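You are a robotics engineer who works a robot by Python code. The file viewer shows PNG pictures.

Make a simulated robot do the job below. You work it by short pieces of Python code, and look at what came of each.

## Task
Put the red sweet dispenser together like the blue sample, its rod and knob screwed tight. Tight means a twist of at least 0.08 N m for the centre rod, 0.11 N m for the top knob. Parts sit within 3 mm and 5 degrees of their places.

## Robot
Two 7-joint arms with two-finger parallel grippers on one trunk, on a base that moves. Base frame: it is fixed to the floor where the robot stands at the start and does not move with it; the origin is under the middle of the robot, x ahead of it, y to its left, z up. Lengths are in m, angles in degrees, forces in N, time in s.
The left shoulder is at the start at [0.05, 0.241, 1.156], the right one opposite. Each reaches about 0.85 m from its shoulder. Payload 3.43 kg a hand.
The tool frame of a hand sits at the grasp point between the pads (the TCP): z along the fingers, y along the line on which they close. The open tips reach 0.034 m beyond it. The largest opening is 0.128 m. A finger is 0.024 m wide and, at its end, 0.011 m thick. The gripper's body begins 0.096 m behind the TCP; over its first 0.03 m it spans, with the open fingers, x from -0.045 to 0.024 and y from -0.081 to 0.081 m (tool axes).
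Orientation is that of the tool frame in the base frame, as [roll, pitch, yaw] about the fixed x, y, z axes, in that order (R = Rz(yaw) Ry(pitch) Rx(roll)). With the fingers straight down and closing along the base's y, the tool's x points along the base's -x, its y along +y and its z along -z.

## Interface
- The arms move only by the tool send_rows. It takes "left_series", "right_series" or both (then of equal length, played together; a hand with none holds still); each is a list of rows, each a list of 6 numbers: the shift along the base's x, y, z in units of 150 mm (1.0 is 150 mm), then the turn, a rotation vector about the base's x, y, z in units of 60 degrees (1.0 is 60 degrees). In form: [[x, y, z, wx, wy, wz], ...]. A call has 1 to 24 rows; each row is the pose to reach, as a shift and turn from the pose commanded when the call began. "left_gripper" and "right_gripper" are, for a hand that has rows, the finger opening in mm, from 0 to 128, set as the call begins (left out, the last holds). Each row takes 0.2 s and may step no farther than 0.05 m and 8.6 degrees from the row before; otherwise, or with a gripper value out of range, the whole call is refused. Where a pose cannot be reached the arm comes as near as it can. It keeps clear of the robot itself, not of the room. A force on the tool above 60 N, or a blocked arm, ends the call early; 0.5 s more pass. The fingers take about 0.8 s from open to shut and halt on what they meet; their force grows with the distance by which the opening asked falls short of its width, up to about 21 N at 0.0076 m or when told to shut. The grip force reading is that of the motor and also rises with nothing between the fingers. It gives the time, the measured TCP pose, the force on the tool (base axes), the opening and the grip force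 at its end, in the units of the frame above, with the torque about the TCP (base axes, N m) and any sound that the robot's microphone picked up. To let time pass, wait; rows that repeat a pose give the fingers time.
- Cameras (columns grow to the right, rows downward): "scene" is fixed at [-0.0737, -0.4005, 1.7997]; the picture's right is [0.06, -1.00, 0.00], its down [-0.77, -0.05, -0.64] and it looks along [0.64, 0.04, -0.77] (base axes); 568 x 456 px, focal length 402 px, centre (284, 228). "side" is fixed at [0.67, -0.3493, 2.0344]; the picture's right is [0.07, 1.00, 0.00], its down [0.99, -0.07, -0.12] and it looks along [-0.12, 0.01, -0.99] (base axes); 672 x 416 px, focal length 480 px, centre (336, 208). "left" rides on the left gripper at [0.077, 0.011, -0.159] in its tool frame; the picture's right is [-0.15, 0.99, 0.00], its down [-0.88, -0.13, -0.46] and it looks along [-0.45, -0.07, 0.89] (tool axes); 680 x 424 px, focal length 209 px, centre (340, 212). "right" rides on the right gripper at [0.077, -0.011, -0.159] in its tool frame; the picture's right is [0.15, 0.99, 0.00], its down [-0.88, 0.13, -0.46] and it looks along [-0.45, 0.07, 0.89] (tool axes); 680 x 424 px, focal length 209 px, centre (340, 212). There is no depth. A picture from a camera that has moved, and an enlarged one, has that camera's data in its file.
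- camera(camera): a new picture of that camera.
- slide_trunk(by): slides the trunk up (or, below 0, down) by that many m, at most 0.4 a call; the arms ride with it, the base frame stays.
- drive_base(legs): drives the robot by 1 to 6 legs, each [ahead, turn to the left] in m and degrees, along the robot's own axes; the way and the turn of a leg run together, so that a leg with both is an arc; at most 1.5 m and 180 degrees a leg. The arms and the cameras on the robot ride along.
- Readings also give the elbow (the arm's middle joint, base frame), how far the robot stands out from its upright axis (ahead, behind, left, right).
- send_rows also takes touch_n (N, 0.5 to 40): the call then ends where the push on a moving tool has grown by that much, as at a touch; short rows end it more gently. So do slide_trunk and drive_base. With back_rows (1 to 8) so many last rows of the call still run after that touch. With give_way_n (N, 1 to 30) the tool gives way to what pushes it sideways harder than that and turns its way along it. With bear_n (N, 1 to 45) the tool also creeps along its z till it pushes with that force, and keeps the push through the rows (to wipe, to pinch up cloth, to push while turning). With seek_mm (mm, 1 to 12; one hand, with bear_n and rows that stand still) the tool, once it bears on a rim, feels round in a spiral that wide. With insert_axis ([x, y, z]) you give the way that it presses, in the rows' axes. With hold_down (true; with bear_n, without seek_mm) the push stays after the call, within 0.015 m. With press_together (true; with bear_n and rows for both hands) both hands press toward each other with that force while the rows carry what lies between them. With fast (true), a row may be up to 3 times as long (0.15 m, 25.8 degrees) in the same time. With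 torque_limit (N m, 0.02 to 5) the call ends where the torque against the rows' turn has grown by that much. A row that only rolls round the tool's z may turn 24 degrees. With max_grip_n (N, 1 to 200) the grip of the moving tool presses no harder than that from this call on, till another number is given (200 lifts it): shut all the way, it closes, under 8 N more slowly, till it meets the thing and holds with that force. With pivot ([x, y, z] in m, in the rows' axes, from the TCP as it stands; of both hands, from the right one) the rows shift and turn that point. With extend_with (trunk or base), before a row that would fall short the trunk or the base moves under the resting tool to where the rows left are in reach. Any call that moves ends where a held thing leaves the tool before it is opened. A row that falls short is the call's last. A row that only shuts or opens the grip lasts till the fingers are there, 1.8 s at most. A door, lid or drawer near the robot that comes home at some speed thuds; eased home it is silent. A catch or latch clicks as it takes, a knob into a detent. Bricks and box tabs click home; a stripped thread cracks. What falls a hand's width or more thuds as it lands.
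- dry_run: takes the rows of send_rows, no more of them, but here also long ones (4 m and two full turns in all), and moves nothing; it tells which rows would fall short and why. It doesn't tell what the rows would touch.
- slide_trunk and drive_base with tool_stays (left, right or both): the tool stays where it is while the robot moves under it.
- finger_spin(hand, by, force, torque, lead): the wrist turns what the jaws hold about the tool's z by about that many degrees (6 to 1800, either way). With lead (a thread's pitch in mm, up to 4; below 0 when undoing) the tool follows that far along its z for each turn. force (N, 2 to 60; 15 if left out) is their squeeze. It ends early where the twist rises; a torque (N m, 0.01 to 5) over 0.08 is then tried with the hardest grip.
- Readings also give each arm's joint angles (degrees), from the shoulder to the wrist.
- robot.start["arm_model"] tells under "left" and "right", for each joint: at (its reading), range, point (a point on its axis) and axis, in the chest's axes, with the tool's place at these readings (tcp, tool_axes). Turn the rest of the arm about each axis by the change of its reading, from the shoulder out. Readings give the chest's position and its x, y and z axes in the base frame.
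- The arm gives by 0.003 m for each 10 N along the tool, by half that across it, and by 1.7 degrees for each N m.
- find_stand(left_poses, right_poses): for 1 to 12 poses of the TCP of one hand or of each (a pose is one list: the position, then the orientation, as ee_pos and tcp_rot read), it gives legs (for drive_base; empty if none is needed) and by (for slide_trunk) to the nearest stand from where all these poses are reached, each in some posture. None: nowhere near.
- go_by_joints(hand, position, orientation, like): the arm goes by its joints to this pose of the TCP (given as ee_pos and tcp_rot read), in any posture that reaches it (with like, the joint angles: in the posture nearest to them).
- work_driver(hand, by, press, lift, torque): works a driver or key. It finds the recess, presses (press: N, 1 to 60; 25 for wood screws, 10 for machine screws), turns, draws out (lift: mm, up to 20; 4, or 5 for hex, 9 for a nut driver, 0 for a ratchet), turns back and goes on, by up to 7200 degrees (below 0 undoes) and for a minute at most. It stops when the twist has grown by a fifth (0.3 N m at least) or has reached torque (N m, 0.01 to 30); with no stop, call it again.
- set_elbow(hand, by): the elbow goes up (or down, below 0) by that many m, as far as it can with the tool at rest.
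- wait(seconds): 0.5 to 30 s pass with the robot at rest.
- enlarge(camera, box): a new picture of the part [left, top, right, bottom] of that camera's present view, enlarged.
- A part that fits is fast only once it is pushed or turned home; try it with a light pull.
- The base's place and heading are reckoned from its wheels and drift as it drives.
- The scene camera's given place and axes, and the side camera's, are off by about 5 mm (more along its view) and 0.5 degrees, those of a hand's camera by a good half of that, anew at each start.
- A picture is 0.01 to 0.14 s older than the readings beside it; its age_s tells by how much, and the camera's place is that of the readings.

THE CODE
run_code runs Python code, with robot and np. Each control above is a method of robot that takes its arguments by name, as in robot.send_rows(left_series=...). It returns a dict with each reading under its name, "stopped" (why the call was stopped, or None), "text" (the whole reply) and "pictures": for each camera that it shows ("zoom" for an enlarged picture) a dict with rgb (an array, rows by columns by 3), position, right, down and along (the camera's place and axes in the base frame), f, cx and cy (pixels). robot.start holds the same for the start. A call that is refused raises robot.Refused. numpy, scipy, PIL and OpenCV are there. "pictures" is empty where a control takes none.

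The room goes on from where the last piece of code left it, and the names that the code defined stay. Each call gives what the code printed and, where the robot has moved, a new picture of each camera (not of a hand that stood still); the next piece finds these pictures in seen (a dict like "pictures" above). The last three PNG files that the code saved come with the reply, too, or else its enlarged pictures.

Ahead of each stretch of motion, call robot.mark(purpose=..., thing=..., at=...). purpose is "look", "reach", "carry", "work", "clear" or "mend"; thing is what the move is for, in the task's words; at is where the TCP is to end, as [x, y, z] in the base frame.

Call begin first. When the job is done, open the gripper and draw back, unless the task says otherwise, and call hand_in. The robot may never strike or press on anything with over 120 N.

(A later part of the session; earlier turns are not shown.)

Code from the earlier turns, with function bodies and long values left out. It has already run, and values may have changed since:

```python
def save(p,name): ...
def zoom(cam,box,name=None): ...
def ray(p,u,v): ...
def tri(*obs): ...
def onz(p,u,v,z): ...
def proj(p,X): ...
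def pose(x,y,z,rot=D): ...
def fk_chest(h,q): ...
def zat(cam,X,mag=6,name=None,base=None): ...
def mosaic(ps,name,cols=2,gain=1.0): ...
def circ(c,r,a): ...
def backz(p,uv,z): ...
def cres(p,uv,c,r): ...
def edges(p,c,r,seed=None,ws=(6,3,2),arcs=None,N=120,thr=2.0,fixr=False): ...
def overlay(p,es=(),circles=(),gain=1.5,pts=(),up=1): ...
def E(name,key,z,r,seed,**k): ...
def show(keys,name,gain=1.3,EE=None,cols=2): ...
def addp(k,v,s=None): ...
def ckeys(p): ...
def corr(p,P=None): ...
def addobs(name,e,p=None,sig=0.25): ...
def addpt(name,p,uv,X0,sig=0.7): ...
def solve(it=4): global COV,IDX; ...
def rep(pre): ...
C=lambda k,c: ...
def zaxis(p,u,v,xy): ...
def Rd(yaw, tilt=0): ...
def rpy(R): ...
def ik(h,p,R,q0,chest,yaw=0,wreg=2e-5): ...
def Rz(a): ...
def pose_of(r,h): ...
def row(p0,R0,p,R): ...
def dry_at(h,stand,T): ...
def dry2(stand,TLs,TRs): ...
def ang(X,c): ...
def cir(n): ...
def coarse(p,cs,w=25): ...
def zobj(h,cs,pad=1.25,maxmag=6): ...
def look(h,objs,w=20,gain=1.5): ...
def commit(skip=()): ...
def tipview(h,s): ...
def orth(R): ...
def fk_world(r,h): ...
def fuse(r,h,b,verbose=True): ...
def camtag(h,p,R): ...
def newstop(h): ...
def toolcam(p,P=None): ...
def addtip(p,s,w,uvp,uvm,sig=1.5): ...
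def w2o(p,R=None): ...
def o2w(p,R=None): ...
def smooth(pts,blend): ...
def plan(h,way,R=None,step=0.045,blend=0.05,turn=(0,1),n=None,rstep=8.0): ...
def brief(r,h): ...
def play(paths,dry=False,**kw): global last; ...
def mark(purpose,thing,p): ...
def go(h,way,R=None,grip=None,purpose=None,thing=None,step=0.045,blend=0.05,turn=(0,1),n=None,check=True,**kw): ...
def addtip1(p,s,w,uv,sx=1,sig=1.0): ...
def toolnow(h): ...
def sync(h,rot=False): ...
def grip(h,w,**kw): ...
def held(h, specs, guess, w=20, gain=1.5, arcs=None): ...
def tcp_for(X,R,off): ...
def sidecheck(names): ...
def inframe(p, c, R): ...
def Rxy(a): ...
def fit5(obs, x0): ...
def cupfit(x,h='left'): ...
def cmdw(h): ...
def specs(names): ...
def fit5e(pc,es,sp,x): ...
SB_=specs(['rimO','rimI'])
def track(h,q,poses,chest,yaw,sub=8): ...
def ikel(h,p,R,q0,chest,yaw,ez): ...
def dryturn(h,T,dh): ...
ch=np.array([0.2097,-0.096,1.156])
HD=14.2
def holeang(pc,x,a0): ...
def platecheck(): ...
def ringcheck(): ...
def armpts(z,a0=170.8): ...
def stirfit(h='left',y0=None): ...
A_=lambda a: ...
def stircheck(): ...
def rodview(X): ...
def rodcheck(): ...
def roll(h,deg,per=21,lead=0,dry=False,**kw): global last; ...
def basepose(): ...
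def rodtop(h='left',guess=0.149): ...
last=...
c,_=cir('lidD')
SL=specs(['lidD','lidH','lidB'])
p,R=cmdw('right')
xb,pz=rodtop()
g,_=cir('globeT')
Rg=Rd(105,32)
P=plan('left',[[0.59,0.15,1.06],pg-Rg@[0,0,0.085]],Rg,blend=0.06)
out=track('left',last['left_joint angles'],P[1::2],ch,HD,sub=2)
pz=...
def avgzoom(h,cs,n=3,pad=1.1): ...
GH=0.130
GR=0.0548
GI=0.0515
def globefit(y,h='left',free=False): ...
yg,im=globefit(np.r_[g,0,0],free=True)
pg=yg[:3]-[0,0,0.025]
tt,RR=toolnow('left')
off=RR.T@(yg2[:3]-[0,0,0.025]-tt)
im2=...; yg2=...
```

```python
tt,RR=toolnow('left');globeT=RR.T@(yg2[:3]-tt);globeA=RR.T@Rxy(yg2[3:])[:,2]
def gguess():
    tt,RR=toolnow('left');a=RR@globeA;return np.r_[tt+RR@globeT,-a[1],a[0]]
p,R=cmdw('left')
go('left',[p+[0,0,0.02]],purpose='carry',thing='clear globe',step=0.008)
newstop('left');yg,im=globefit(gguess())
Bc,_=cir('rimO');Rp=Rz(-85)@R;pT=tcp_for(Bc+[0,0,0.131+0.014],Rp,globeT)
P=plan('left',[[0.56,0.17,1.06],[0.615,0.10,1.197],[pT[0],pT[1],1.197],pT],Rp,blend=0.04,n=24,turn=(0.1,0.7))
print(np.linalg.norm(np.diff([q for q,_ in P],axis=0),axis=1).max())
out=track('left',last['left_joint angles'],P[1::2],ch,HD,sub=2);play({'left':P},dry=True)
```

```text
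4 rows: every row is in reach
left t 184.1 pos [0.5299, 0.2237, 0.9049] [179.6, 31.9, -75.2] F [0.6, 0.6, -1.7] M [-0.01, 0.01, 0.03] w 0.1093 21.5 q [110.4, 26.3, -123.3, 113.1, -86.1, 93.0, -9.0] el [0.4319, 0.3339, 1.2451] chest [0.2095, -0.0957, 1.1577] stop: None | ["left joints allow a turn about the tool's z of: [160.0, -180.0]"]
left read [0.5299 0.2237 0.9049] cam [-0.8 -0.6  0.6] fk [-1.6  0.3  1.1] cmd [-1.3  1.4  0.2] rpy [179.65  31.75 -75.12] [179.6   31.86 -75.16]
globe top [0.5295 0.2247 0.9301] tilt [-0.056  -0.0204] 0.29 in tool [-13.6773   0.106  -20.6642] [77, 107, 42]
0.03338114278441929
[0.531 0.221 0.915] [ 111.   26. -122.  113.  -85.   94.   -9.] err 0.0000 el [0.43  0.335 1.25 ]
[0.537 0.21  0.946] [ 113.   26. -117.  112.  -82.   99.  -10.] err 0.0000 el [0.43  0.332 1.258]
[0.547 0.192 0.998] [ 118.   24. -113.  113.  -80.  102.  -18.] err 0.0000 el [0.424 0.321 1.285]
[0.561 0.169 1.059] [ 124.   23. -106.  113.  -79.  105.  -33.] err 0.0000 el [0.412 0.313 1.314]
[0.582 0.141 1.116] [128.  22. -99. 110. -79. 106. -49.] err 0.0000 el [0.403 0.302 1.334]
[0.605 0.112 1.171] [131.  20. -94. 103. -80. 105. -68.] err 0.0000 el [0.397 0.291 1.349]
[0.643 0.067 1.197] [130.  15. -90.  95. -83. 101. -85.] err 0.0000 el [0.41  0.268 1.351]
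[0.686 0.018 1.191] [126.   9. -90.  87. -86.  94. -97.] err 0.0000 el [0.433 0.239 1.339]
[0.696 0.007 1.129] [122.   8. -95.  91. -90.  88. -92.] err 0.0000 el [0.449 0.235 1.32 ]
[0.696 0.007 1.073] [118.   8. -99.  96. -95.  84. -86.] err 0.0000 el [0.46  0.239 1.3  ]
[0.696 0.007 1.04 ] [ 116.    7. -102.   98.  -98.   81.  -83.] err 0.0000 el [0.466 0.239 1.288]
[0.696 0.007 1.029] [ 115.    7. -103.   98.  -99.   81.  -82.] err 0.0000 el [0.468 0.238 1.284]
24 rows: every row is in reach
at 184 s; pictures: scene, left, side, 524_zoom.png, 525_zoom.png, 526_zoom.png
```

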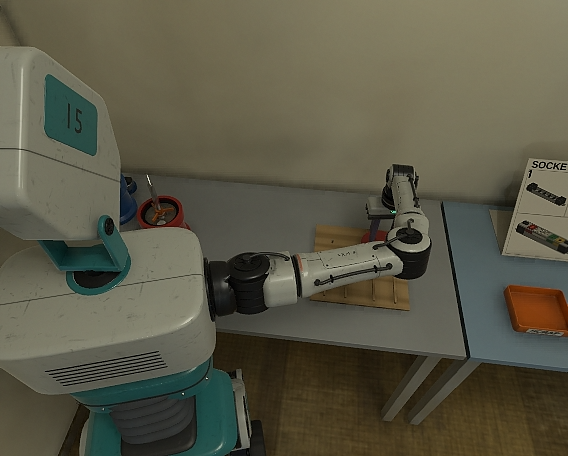

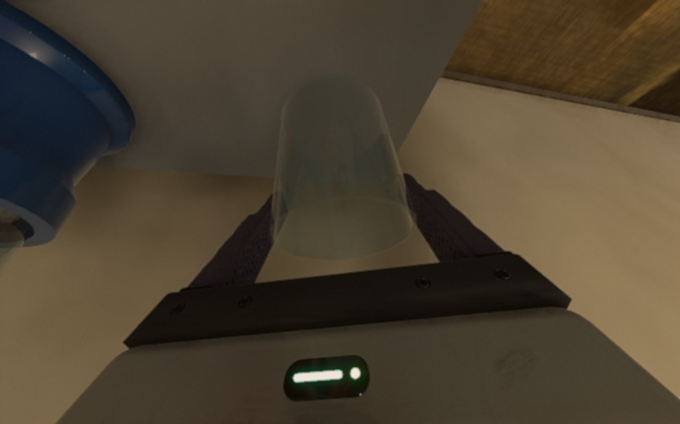

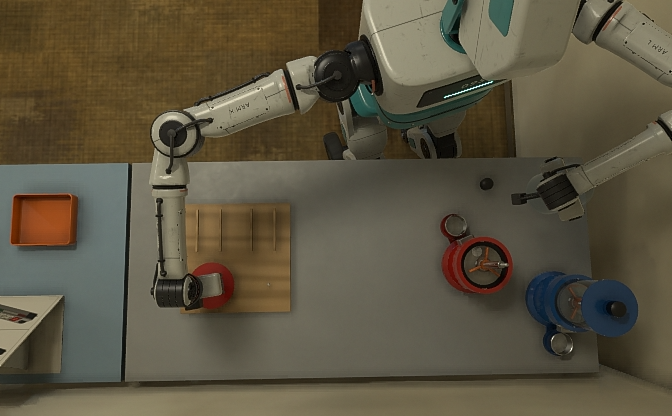

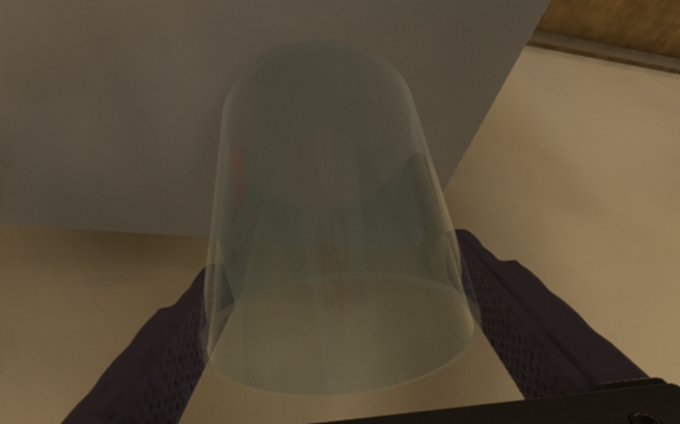

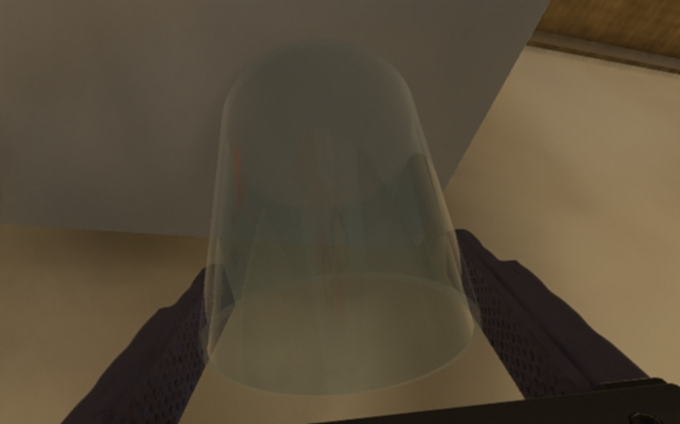

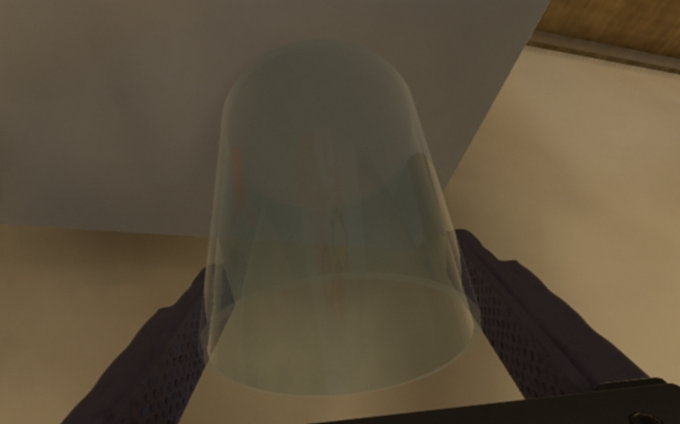

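```python
mark('carry','clear globe',pT);play({'left':P})
def globecheck():
    newstop('left');look('left',['base'],w=12);commit();yg,im=globefit(gguess());xb,im2,pc2,_=held('left',SB_,cir('rimO')[0],w=6)
    bot=yg[:3]-Rxy(yg[3:])[:,2]*0.131;y0=gguess();b0=y0[:3]-Rxy(y0[3:])[:,2]*0.131
    print('>>> globe bottom - rim',(bot-xb)*1e3,(b0-xb)*1e3);mosaic([im,im2],'a.png');return bot-xb
d=globecheck()
```

```text
left t 189.3 pos [0.696, 0.0052, 1.0285] [179.6, 32.0, -160.2] F [-0.4, -0.2, -1.5] M [0.01, -0.02, -0.02] w 0.1093 20.9 q [115.4, 6.5, -103.3, 98.0, -98.3, 80.5, -82.0] el [0.4683, 0.2345, 1.2853] chest [0.2096, -0.0958, 1.1576] stop: None | ["left joints allow a turn about the tool's z of: [90.0, -270.0]"]
left read [0.696  0.0052 1.0285] cam [ 0.7 -0.3 -0.6] fk [-0.2  0.2  0.3] cmd [-0.1  1.5  0.1] rpy [ 179.55   31.87 -160.09] [ 179.61   31.99 -160.08]
left rimO d [-0.1 -0. ] D 131.6/131.8 113 0.25 
left rimI d [ 0.  -0.1] D 111.5/111.5 112 0.22 
high [('globeT', 'l0', 3.13), ('globeB', 'l0', 3.33), ('knobT', 'l18', 0.53)]
globe top [0.6972 0.0058 1.0534] tilt [0.0466 0.042 ] 0.34 in tool [-13.6142   0.0708 -20.6985] [98, 63, 29]
held at [0.6972 0.0075 0.9083] rel tool (world axes, mm) [   0.59    1.81 -120.35] tool axes [ 62.56   0.72 102.82] n [113, 112] D [np.float64(131.75), np.float64(111.56)] rms 0.25
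>>> globe bottom - rim [-0.0699 -1.5701 14.1124] [ 0.1948 -1.4473 14.0554]
at 189 s; pictures: scene, left, side, a.png
```

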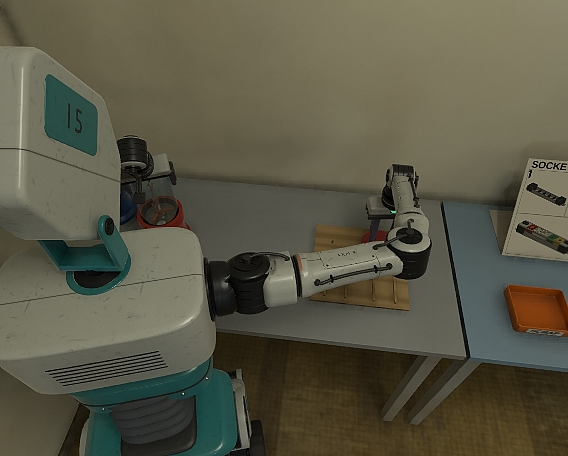

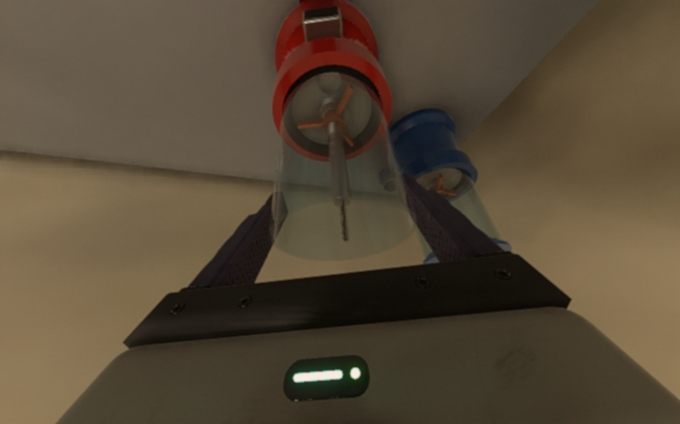

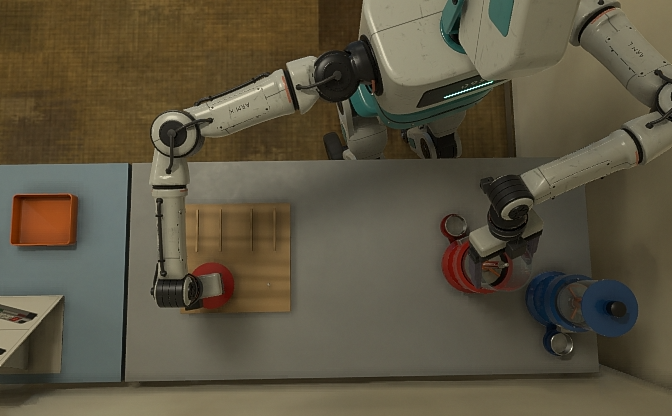

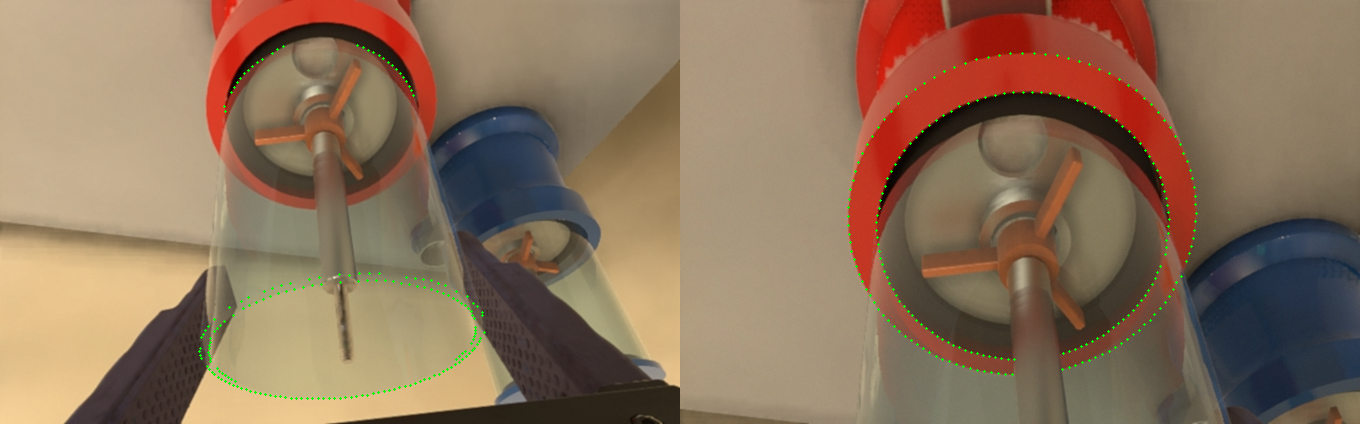

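```python
p,R=cmdw('left')
go('left',[p+[0,0.0015,-0.011]],purpose='carry',thing='clear globe',step=0.005)
d=globecheck()
if np.linalg.norm(d[:2])<0.0011:
    p,R=cmdw('left');k=-0.7*d
    go('left',[p+[k[0],k[1],-0.001],p+[k[0],k[1],-d[2]-0.011]],purpose='carry',thing='clear globe',step=0.003,touch_n=3,blend=0.0005)
    d=globecheck()
```

```text
3 rows: every row is in reach
left t 190.3 pos [0.6957, 0.008, 1.0175] [179.6, 31.8, -160.1] F [-0.9, 0.5, -1.1] M [0.03, 0.0, 0.02] w 0.1093 21.6 q [114.4, 6.8, -104.2, 98.7, -99.5, 79.7, -81.2] el [0.471, 0.2356, 1.2826] chest [0.2096, -0.0958, 1.1576] stop: None | ["left joints allow a turn about the tool's z of: [90.0, -270.0]"]
left read [0.6957 0.008  1.0175] cam [ 1.3 -0.8  0.4] fk [ 0.2 -0.1  0.1] cmd [0.2 0.2 0.1] rpy [ 179.52   31.88 -160.13] [ 179.67   31.88 -160.03]
left rimO d [-0.3  0.1] D 131.7/131.8 112 0.24 
left rimI d [-0.3  0.1] D 111.5/111.5 109 0.3 
high [('globeT', 'l0', 3.13), ('globeB', 'l0', 3.33), ('knobT', 'l18', 0.53)]
globe top [0.6974 0.0084 1.0423] tilt [0.0616 0.0258] 0.31 in tool [-13.6163   0.0937 -20.5869] [98, 62, 39]
held at [0.6972 0.0076 0.9082] rel tool (world axes, mm) [   0.39   -0.65 -109.44] tool axes [57.68 -1.5  92.99] n [113, 106] D [np.float64(131.77), np.float64(111.52)] rms 0.28
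>>> globe bottom - rim [0.2178 0.9578 3.1113] [0.3877 1.0613 3.1478]
7 rows: every row is in reach
left t 192.6 pos [0.696, 0.0062, 1.0059] [179.7, 32.0, -160.0] F [0.1, 0.2, 0.3] M [-0.02, -0.02, -0.02] w 0.1093 21.0 q [113.3, 6.3, -105.1, 98.9, -100.8, 79.0, -80.1] el [0.4709, 0.2344, 1.2755] chest [0.2094, -0.0958, 1.1576] stop: stopped in row 7 (left hand): the force on the tool changed by as much as was asked; the commanded pose now lies on the row's line, as far along as the tool got | ["left joints allow a turn about the tool's z of: [90.0, -270.0]", "stopped in row 7 (left hand): the force on the tool changed by as much as was asked; the commanded pose now lies on the row's line, as far along as the tool got"]
left read [0.696  0.0062 1.0059] cam [-0.1 -0.9 -0.4] fk [-0.1  0.1 -0.3] cmd [0. 0. 0.] rpy [ 179.61   31.89 -160.04] [ 179.68   31.9  -160.06]
left rimO d [-0.3 -0.1] D 131.9/131.8 113 0.29 
left rimI d [-0.2 -0.2] D 111.7/111.5 107 0.21 
high [('globeT', 'l0', 3.13), ('globeB', 'l0', 3.33), ('knobT', 'l18', 0.53)]
globe top [0.6979 0.0071 1.03  ] tilt [ 0.0462 -0.1254] 0.58 in tool [-13.8734   0.1024 -20.1198] [90, 56, 14]
held at [0.6971 0.0075 0.9082] rel tool (world axes, mm) [  0.33   0.74 -97.41] tool axes [51.    0.07 83.  ] n [113, 108] D [np.float64(131.77), np.float64(111.64)] rms 0.27
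>>> globe bottom - rim [ 1.0429 -0.2612 -9.1789] [ 0.5341 -0.4784 -8.8821]
at 193 s; pictures: scene, left, side, a.png
```

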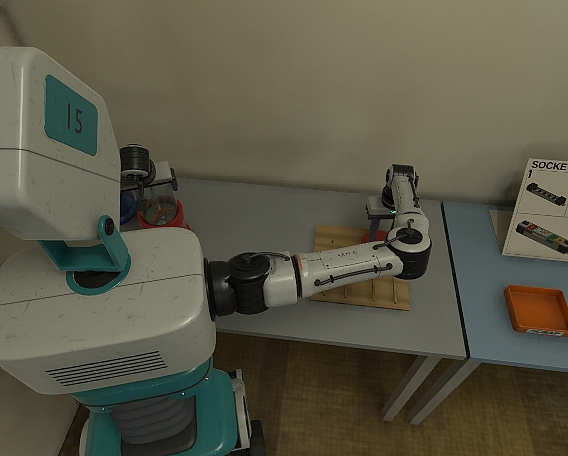

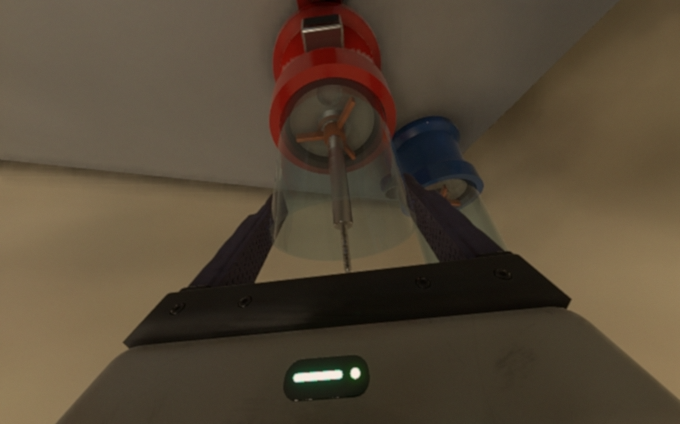

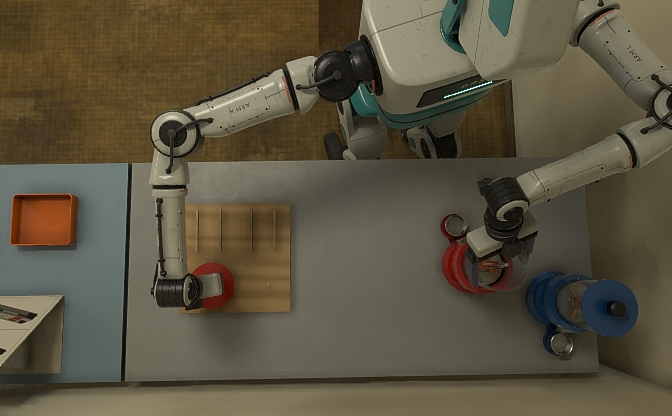

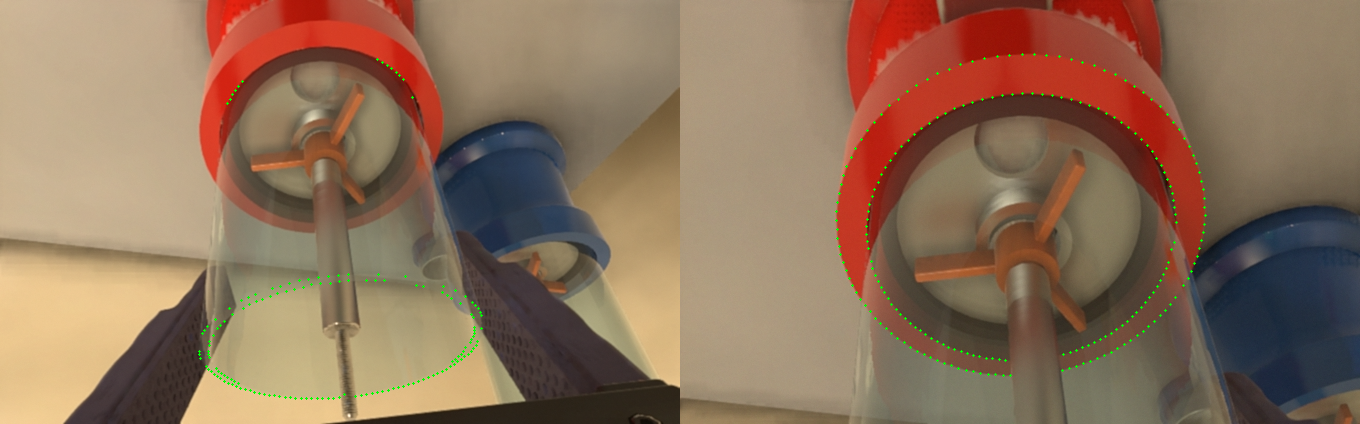

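```python
sync('left');p,R=cmdw('left');mark('clear','clear globe',p);grip('left',128)
go('left',[p+R@[0,0,-0.03]+Rz(20)@[-0.075,0,0]],purpose='clear',thing='clear globe',step=0.035)
newstop('left');look('left',['base'],w=12);commit();xb,im2,pc2,_=held('left',SB_,cir('rimO')[0],w=6)
pc=avgzoom('left',[(xb+[0,0,0.122],0.056),(xb+[0,0,0.15],0.01)]);e=edges(pc,xb+[0,0,0.1221],GR,ws=(4,2,1.5),thr=0.6);print('globe top',(e['c']-xb)*1e3,e['r']*2000,e['n']);gOff=(e['c']-xb)[:2]
im3=overlay(pc,[e],pts=[xb+[0,0,0.1484]])
k,rk=cir('knobT');p,R=cmdw('left')
P=plan('left',[[k[0]+0.01,k[1]-0.01,0.97],k+[0,0,0.034+0.012]],Rd(85),blend=0.06)
out=track('left',last['left_joint angles'],P[1::2],ch,HD,sub=2)
if max(o[2][1] for o in out)<0.38 and play({'left':P},dry=True):
    mark('reach','top knob',o2w(P[-1][0]));play({'left':P},left_gripper=46)
    newstop('left');pk=avgzoom('left',[(k,0.02)])
    mosaic([im3,overlay(pk,circles=[(k,rk)],gain=2.5)],'a.png')
```

```text
left t 193.1 pos [0.696, 0.0063, 1.0059] [179.7, 32.0, -160.0] F [0.3, 0.0, -0.1] M [-0.05, 0.02, 0.04] w 0.1278 0.0 q [113.3, 6.3, -105.1, 98.9, -100.8, 79.0, -80.1] el [0.4733, 0.2343, 1.275] chest [0.2094, -0.0958, 1.1576] stop: None | ['left_mean force: [0.3, 0.23, 0.26]', 'right_mean force: [0.11, -0.02, -0.05]', "left joints allow a turn about the tool's z of: [90.0, -270.0]"]
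4 rows: every row is in reach
left t 194.3 pos [0.6094, -0.0251, 1.0306] [179.7, 32.2, -160.0] F [-0.2, 0.6, -0.3] M [0.06, 0.02, 0.0] w 0.1278 0.1 q [118.8, 4.4, -98.8, 112.3, -95.4, 86.0, -66.7] el [0.4638, 0.2185, 1.3061] chest [0.2094, -0.0958, 1.1576] stop: None | ["left joints allow a turn about the tool's z of: [100.0, -240.0]"]
left read [ 0.6094 -0.0251  1.0306] cam [ 1.8  1.4 -0.1] fk [0.1 0.4 0.6] cmd [1.4 0.4 0.4] rpy [ 179.7    32.13 -160.06] [ 179.75   32.17 -160.03]
left rimO d [0.6 0.6] D 131.9/131.8 115 0.27 
left rimI d [0.7 0.5] D 111.7/111.5 111 0.23 
high [('globeT', 'l0', 3.13), ('globeB', 'l0', 3.33), ('knobT', 'l18', 0.53)]
held at [0.6971 0.0076 0.9083] rel tool (world axes, mm) [  87.07   32.21 -122.32] tool axes [-13.62  -0.24 152.95] n [115, 110] D [np.float64(131.75), np.float64(111.62)] rms 0.27
globe top [ -0.0273  -0.6374 122.1   ] 109.32131440406458 110
[ 0.596 -0.013  1.023] [118.   6. -99. 115. -93.  86. -62.] err 0.0000 el [0.461 0.232 1.301]
[0.557 0.019 1.001] [117.  12. -99. 121. -89.  86. -48.] err 0.0000 el [0.454 0.263 1.293]
[0.517 0.051 0.972] [ 114.   20. -101.  129.  -87.   85.  -34.] err 0.0000 el [0.444 0.302 1.272]
[0.496 0.068 0.919] [ 106.   26. -105.  131.  -91.   81.  -23.] err 0.0000 el [0.441 0.331 1.23 ]
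[0.492 0.073 0.864] [  98.   29. -110.  128.  -96.   75.  -15.] err 0.0000 el [0.436 0.348 1.187]
[0.49  0.074 0.844] [  94.   31. -111.  127.  -98.   73.  -13.] err 0.0000 el [0.432 0.355 1.17 ]
12 rows: every row is in reach
left t 197.2 pos [0.4898, 0.0759, 0.844] [179.8, -0.1, -95.2] F [-0.1, -0.2, -0.6] M [-0.01, 0.02, -0.01] w 0.0459 0.1 q [96.0, 30.4, -112.9, 126.6, -97.7, 70.9, -13.0] el [0.4287, 0.3521, 1.178] chest [0.2095, -0.0948, 1.1576] stop: None | ["left joints allow a turn about the tool's z of: [160.0, -190.0]"]
left read [0.4898 0.0759 0.844 ] cam [ 0.6  0.4 -0.7] fk [-1.   1.8 -1.4] cmd [ 0.1 -1.4  0. ] rpy [179.94  -0.2  -95.32] [179.88  -0.16 -95.18]
at 197 s; pictures: scene, left, side, a.png
```

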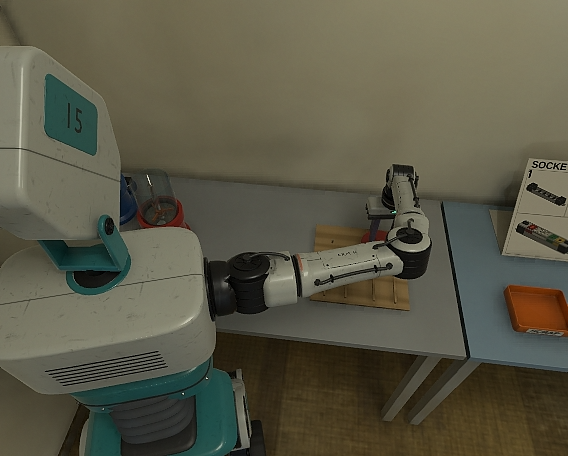

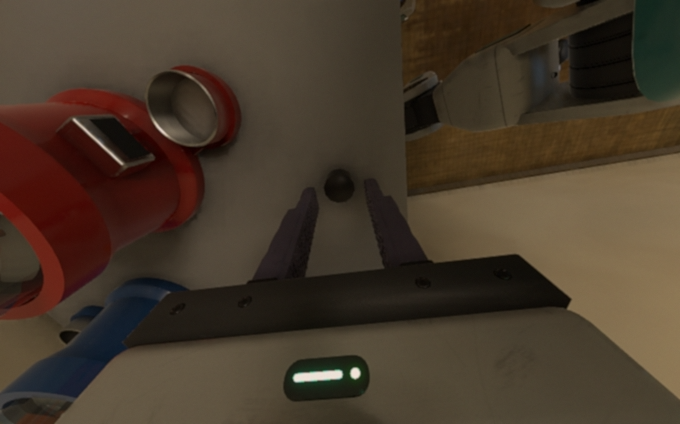

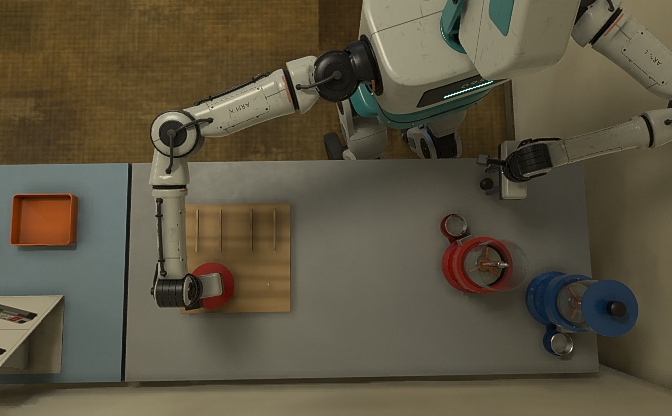

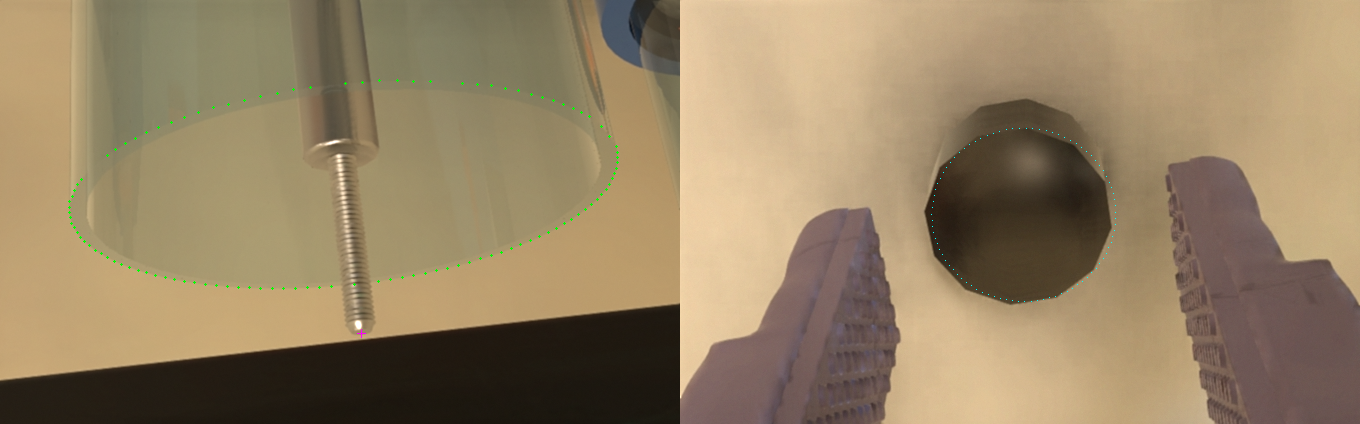

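```python
newstop('right');c,_=cir('lidD');x,im0,_,_=held('right',SL,c);tt,RR=toolnow('right');p,R=cmdw('right');d=x-tt
go('right',[p+[d[0],d[1],d[2]+0.0348]],purpose='reach',thing='red lid',step=0.006)
newstop('right');x,im0,_,_=held('right',SL,c);tt,RR=toolnow('right');zz=(RR.T@(x-tt))[2]
if zz<0.0365:
    grip('right',0);newstop('right');x,im0,_,_=held('right',SL,c)
    p,R=cmdw('right')
    go('right',[p+[0,0,0.02]],purpose='carry',thing='red lid',step=0.008)
    newstop('right');tt,RR=toolnow('right');x,im,pc,es=held('right',SL,tt+RR@[0,0,zz]);fit5e(pc,es,SL,x);lidT=RR.T@(x-tt)
    mosaic([im0,im,overlay(zat('scene',x))],'a.png')
```

```text
right read [ 0.6954 -0.6563  0.8533] cam [-0.5 -0.8 -1.5] fk [ 0.1  1.1 -2. ] cmd [-0.2 -0.8 -1. ] rpy [ 179.77    0.14 -174.84] [ 179.82    0.18 -174.84]
held at [ 0.6965 -0.6567  0.8008] rel tool (world axes, mm) [  0.03  -1.13 -51.64] tool axes [ 0.19 -1.34 51.63] n [98, 120, 120] D [np.float64(116.22), np.float64(32.08), np.float64(8.74)] rms 0.22
4 rows: every row is in reach
right t 198.3 pos [0.6951, -0.6568, 0.8332] [179.8, 0.2, -174.9] F [-0.1, 0.0, -0.2] M [0.0, 0.0, 0.01] w 0.0464 0.0 q [69.5, 90.7, -86.8, 72.5, 95.9, -73.4, -9.9] el [0.4084, -0.6161, 1.1532] chest [0.2096, -0.0949, 1.1576] stop: None | ["right joints allow a turn about the tool's z of: [180.0, -160.0]"]
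right read [ 0.6951 -0.6568  0.8332] cam [-1.1 -1.5  1.3] fk [0.3 0.9 1. ] cmd [ 0.2 -1.4  2.3] rpy [ 179.76    0.14 -174.76] [ 179.74    0.25 -174.96]
held at [ 0.6966 -0.6566  0.7995] rel tool (world axes, mm) [  0.45  -0.29 -34.31] tool axes [-0.34 -0.47 34.31] n [97, 120, 120] D [np.float64(115.44), np.float64(31.87), np.float64(8.66)] rms 0.22
right t 199.3 pos [0.6949, -0.657, 0.8331] [179.8, 0.2, -174.9] F [-0.5, -0.5, 0.9] M [-0.01, 0.0, -0.01] w 0.0311 21.3 q [69.5, 90.7, -86.8, 72.5, 95.9, -73.4, -10.0] el [0.4071, -0.6144, 1.152] chest [0.2096, -0.0949, 1.1576] stop: None | ['left_mean force: [0.04, -0.05, -0.1]', 'right_mean force: [0.11, -0.37, 0.28]', "right joints allow a turn about the tool's z of: [180.0, -160.0]"]
right read [ 0.6949 -0.657   0.8331] cam [-1.  -1.5  1.3] fk [0.5 1.2 1.1] cmd [ 0.4 -1.2  2.4] rpy [ 179.76    0.15 -174.76] [ 179.74    0.25 -174.86]
held at [ 0.6966 -0.6563  0.7994] rel tool (world axes, mm) [  0.55   0.12 -34.28] tool axes [-0.47 -0.07 34.28] n [96, 101, 120] D [np.float64(115.43), np.float64(31.84), np.float64(8.67)] rms 0.25
4 rows: every row is in reach
right t 200.4 pos [0.697, -0.6574, 0.8545] [179.8, 0.2, -174.9] F [0.2, 0.0, -1.2] M [0.02, -0.02, -0.01] w 0.0311 21.2 q [70.9, 91.5, -84.5, 73.2, 94.8, -77.0, -9.8] el [0.4063, -0.6137, 1.157] chest [0.2098, -0.095, 1.1576] stop: None | ["right joints allow a turn about the tool's z of: [180.0, -160.0]"]
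right read [ 0.697  -0.6574  0.8545] cam [-3.2 -2.9  0.5] fk [-0.7  1.2 -0.2] cmd [-1.7 -0.8  1. ] rpy [ 179.78    0.16 -174.85] [ 179.7     0.18 -174.82]
held at [ 0.6979 -0.657   0.8202] rel tool (world axes, mm) [  0.58   0.1  -34.36] tool axes [-0.49 -0.09 34.36] n [94, 95, 120] D [np.float64(115.91), np.float64(32.01), np.float64(8.72)] rms 0.23
5dof [ 0.6979 -0.657   0.8201] [ 0.0599 -0.0719] 0.22
at 200 s; pictures: scene, right, side, a.png
```

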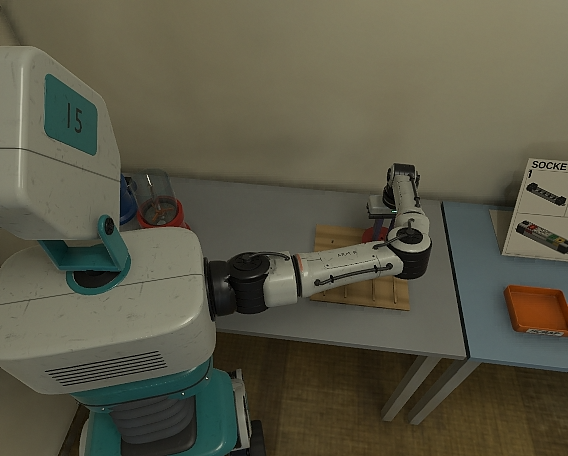

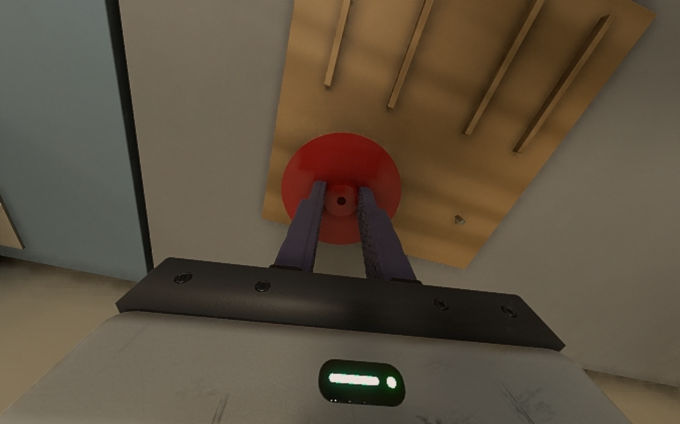

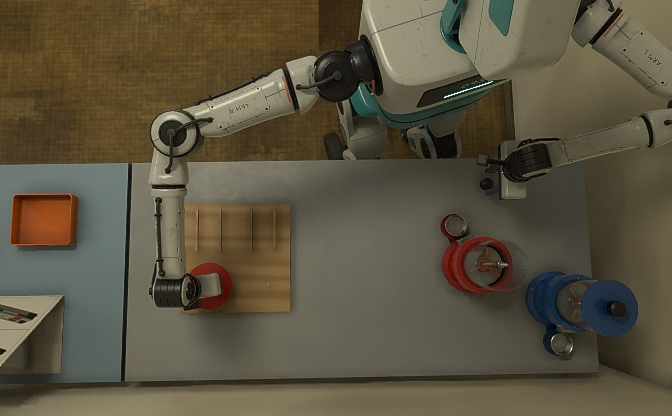

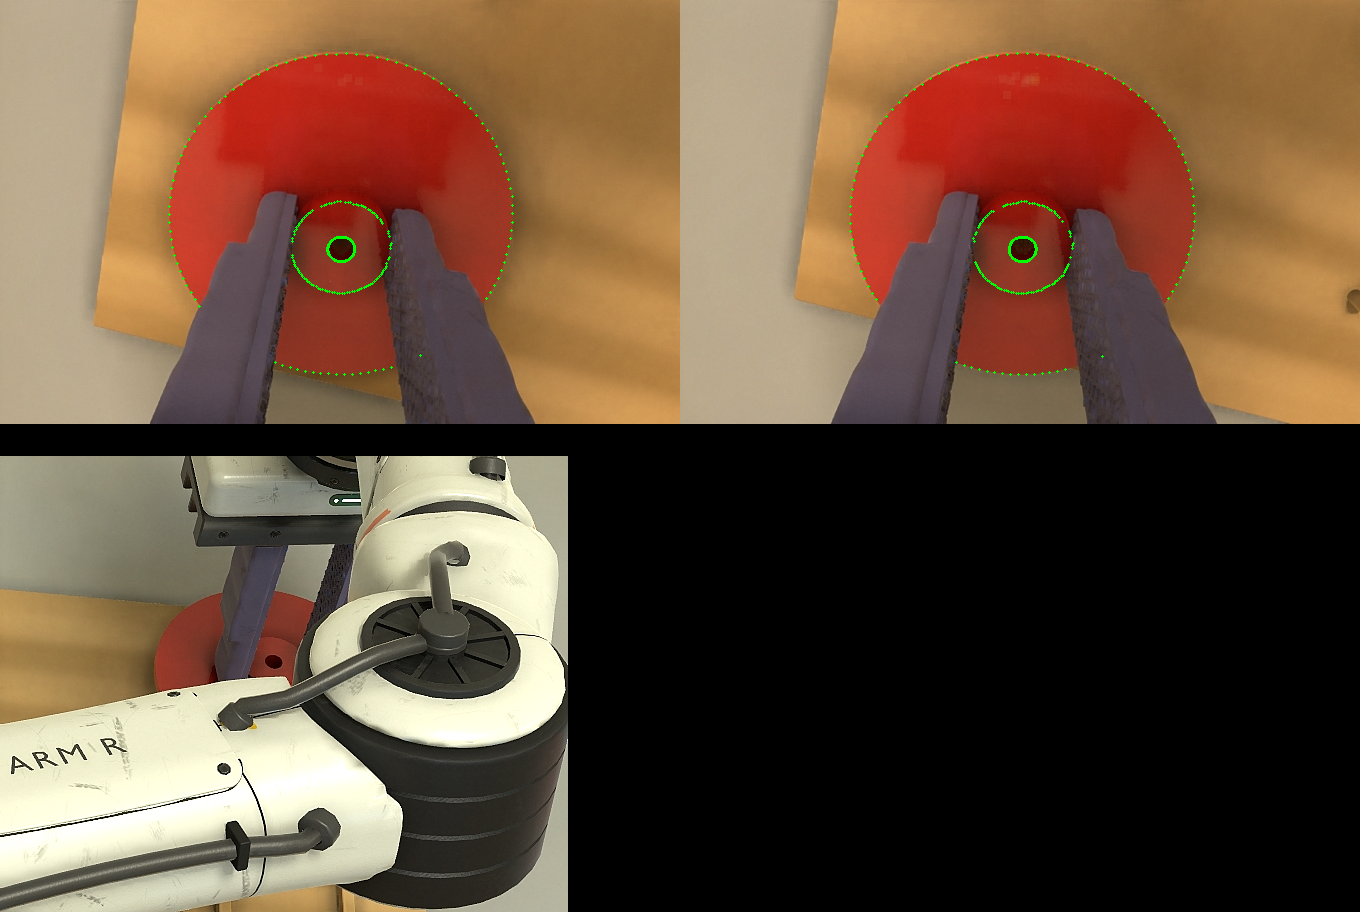

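```python
Bc,_=cir('rimO');p,R=cmdw('right');Rl=Rz(25)@R;pT=tcp_for(Bc+[0,0,0.1484+0.007+0.012],Rl,lidT)
go('right',[[0.697,-0.56,0.89],[0.697,-0.13,1.135],[pT[0],pT[1],1.135],pT],Rl,purpose='carry',thing='red lid',n=24,blend=0.07)
def lidcheck():
    newstop('right');look('right',['base'],w=12);commit();tt,RR=toolnow('right');x,im,pc,es=held('right',SL,tt+RR@lidT,w=6);y=fit5e(pc,es,SL,x)
    xb,im2,pc2,es2=held('right',SB_,cir('rimO')[0],w=6);print('>>> lid-base',(x-xb)*1e3)
    ps=corr(zat('scene',x-[0,0,0.03]));e=edges(ps,x,SL[0][1],ws=(4,2,1.5),fixr=True);print('scene',(e['c']-xb)*1e3,e['n'])
    mosaic([im,im2,overlay(ps,[e],pts=[xb+[0,0,0.1484]])],'a.png');return x-xb
d=lidcheck()
```

```text
24 rows: every row is in reach
right t 205.8 pos [0.698, 0.009, 1.1089] [179.8, -0.1, -150.1] F [-0.1, 0.0, -1.4] M [-0.04, -0.01, -0.02] w 0.0311 20.9 q [113.8, 7.5, -91.9, 65.2, 111.4, -100.8, 43.6] el [0.5963, -0.27, 1.2808] chest [0.2098, -0.0944, 1.1573] stop: None | ["right joints allow a turn about the tool's z of: [150.0, -210.0]"]
right read [0.698  0.009  1.1089] cam [-1.2 -1.8  0.2] fk [-0.5  1.5  0.4] cmd [-1.9 -2.1  1.2] rpy [ 179.83   -0.16 -150.11] [ 179.76   -0.17 -149.98]
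right rimO d [-0.2  0.1] D 131.4/131.8 39 0.29 BAD
right rimI d [-0.1  0. ] D 111.2/111.5 41 0.23 BAD
high [('globeT', 'l0', 3.13), ('globeB', 'l0', 3.33), ('knobT', 'l18', 0.53)]
held at [0.6986 0.0098 1.0746] rel tool (world axes, mm) [  0.41   0.26 -34.4 ] tool axes [-0.58 -0.08 34.4 ] n [85, 92, 120] D [np.float64(115.88), np.float64(31.97), np.float64(8.72)] rms 0.27
5dof [0.6986 0.0098 1.0746] [0.0195 0.1373] 0.26
held at [0.6971 0.0078 0.9071] rel tool (world axes, mm) [  -1.07   -1.78 -201.95] tool axes [  1.25  -1.61 201.95] n [40, 42] D [np.float64(131.33), np.float64(111.67)] rms 0.36
>>> lid-base [  1.4828   2.0448 167.5446]
scene [  1.7945   1.8126 167.5446] 104
at 206 s; pictures: scene, right, side, a.png
```

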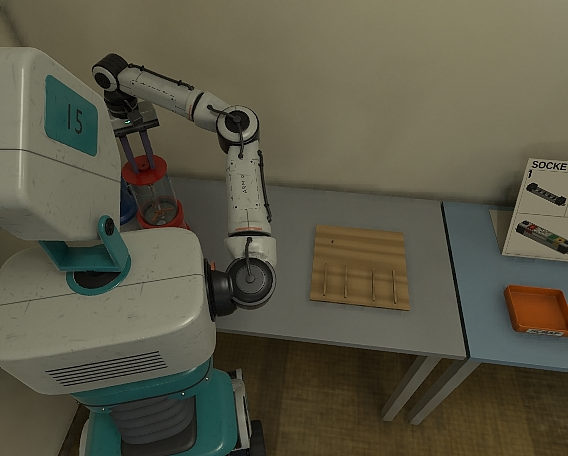

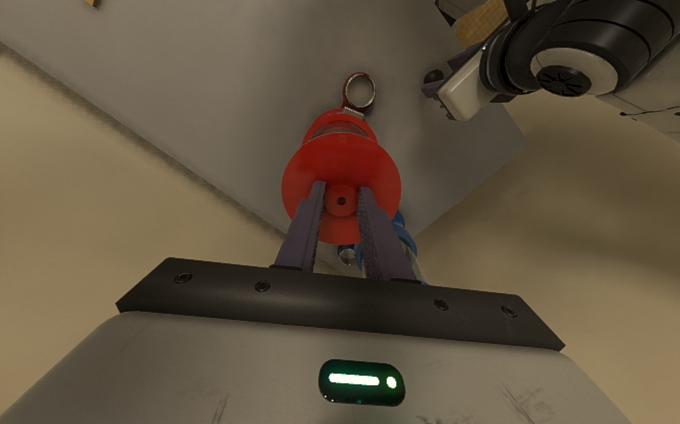

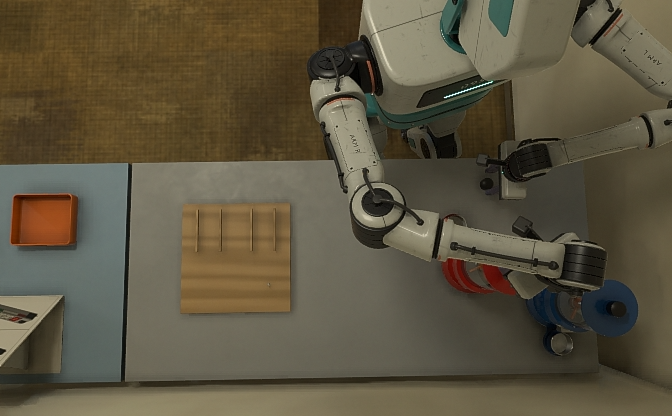

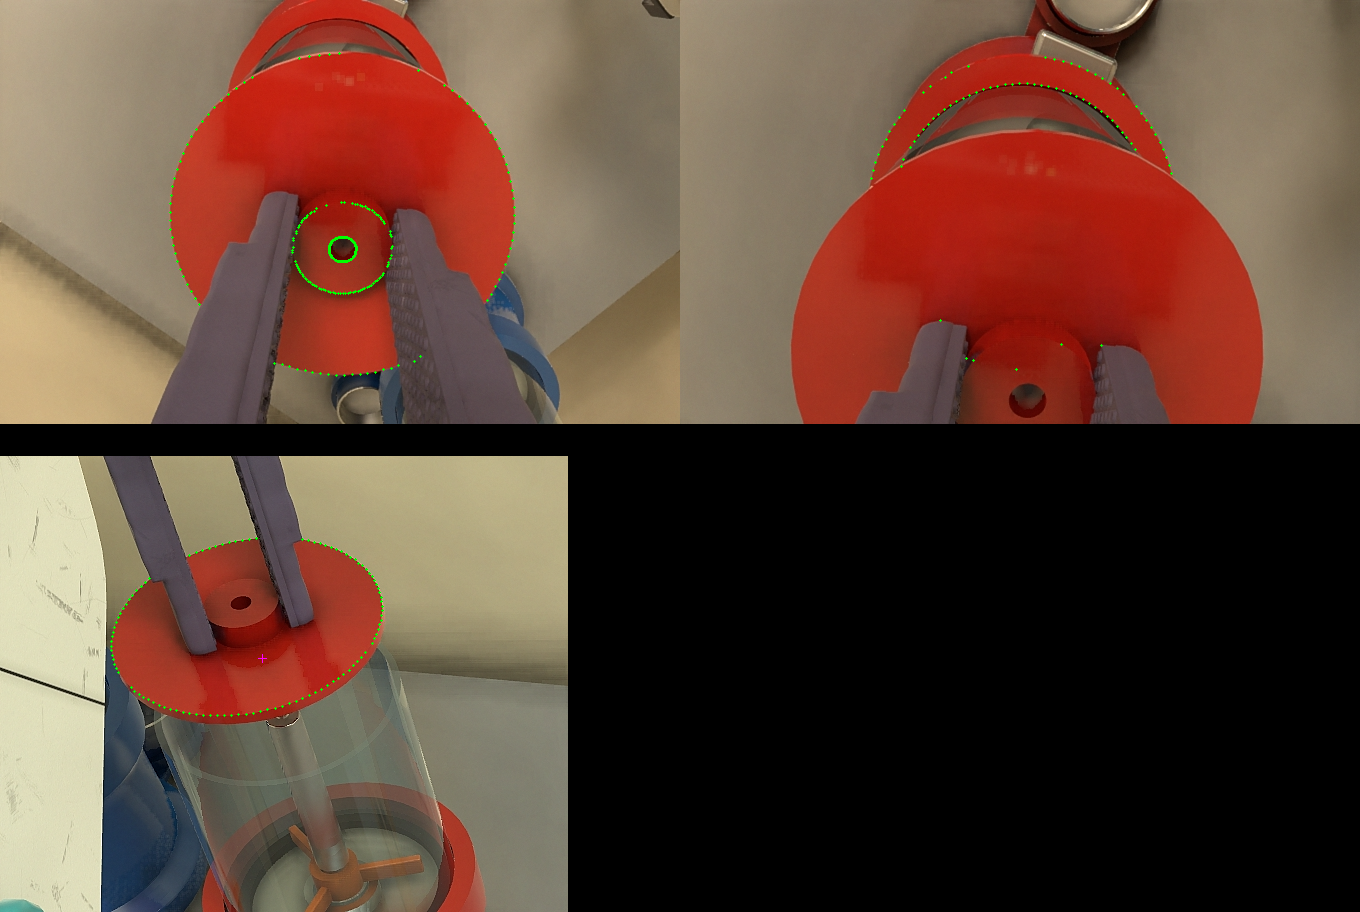

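```python
p,R=cmdw('right')
go('right',[p+[-0.0016,-0.0022,-0.003]],purpose='carry',thing='red lid',step=0.003)
d=lidcheck()
if np.linalg.norm(d[:2])<0.0011:
    p,R=cmdw('right');k=-0.7*(d-[0,-0.0003,0])
    go('right',[p+[k[0],k[1],-0.002],p+[k[0],k[1],-0.039]],purpose='carry',thing='red lid',step=0.005,touch_n=3,blend=0.0005)
    d=lidcheck()
```

```text
2 rows: every row is in reach
right t 206.4 pos [0.6946, 0.0067, 1.107] [179.8, 0.1, -150.0] F [-0.2, -0.9, -0.6] M [-0.02, 0.03, -0.03] w 0.0311 21.0 q [113.7, 8.3, -91.8, 66.8, 111.3, -100.4, 44.4] el [0.5996, -0.2705, 1.2822] chest [0.2098, -0.0944, 1.1573] stop: None | ["right joints allow a turn about the tool's z of: [150.0, -220.0]"]
right read [0.6946 0.0067 1.107 ] cam [-1.4 -3.4  0.4] fk [0.8 1.5 0.3] cmd [-0.1 -2.   0.1] rpy [ 179.91   -0.12 -150.  ] [ 179.73   -0.01 -150.03]
right rimO d [-0.7 -0.2] D 131.6/131.8 43 0.31 BAD
right rimI d [-0.7 -0.5] D 111.2/111.5 41 0.19 BAD
high [('globeT', 'l0', 3.13), ('globeB', 'l0', 3.33), ('knobT', 'l18', 0.53)]
held at [0.6956 0.0072 1.0727] rel tool (world axes, mm) [  0.45   0.25 -34.43] tool axes [-0.59 -0.07 34.43] n [87, 92, 120] D [np.float64(115.86), np.float64(31.97), np.float64(8.73)] rms 0.26
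5dof [0.6956 0.0072 1.0727] [-0.0145  0.0725] 0.25
held at [0.6965 0.0073 0.9072] rel tool (world axes, mm) [   1.38    0.31 -199.97] tool axes [ -1.78  -0.76 199.97] n [44, 41] D [np.float64(131.54), np.float64(111.2)] rms 0.36
>>> lid-base [ -0.9298  -0.0592 165.5393]
scene [ -0.4342   0.0594 165.5393] 103
11 rows: every row is in reach
right t 208.9 pos [0.6964, 0.0049, 1.0757] [179.8, 0.1, -150.0] F [0.2, 0.8, -1.3] M [0.02, 0.01, -0.04] w 0.031 20.7 q [110.7, 9.7, -92.6, 70.5, 109.1, -97.5, 45.9] el [0.6041, -0.2783, 1.2639] chest [0.2098, -0.0943, 1.1573] stop: stopped in row 10 (right hand): the force on the tool changed by as much as was asked; the commanded pose now lies on the row's line, as far along as the tool got | ["right joints allow a turn about the tool's z of: [130.0, -220.0]", "stopped in row 10 (right hand): the force on the tool changed by as much as was asked; the commanded pose now lies on the row's line, as far along as the tool got"]
right read [0.6964 0.0049 1.0757] cam [-1.2  0.8 -0.2] fk [0.1 2.3 0.1] cmd [0. 0. 0.] rpy [ 179.71   -0.01 -150.02] [ 179.85   -0.01 -150.05]
right rimO d [0.3 0.8] D 132.1/131.8 46 0.36 
right rimI d [0.1 0.5] D 111.4/111.5 35 0.25 BAD
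high [('globeT', 'l0', 3.13), ('globeB', 'l0', 3.33), ('knobT', 'l18', 0.53)]
held at [0.6973 0.0061 1.0401] rel tool (world axes, mm) [  0.68   0.39 -34.66] tool axes [-0.81 -0.17 34.66] n [81, 101, 81] D [np.float64(115.49), np.float64(31.71), np.float64(8.48)] rms 1.39
5dof [0.6968 0.0059 1.0404] [-0.4619  1.8749] 0.77
held at [0.697  0.0075 0.907 ] rel tool (world axes, mm) [   0.44    1.84 -167.75] tool axes [ -1.42   0.55 167.75] n [45, 36] D [np.float64(131.34), np.float64(110.84)] rms 0.33
>>> lid-base [  0.2413  -1.4497 133.0864]
scene [ -1.0134  -1.6107 133.0864] 53
at 209 s; pictures: scene, right, side, a.png
```

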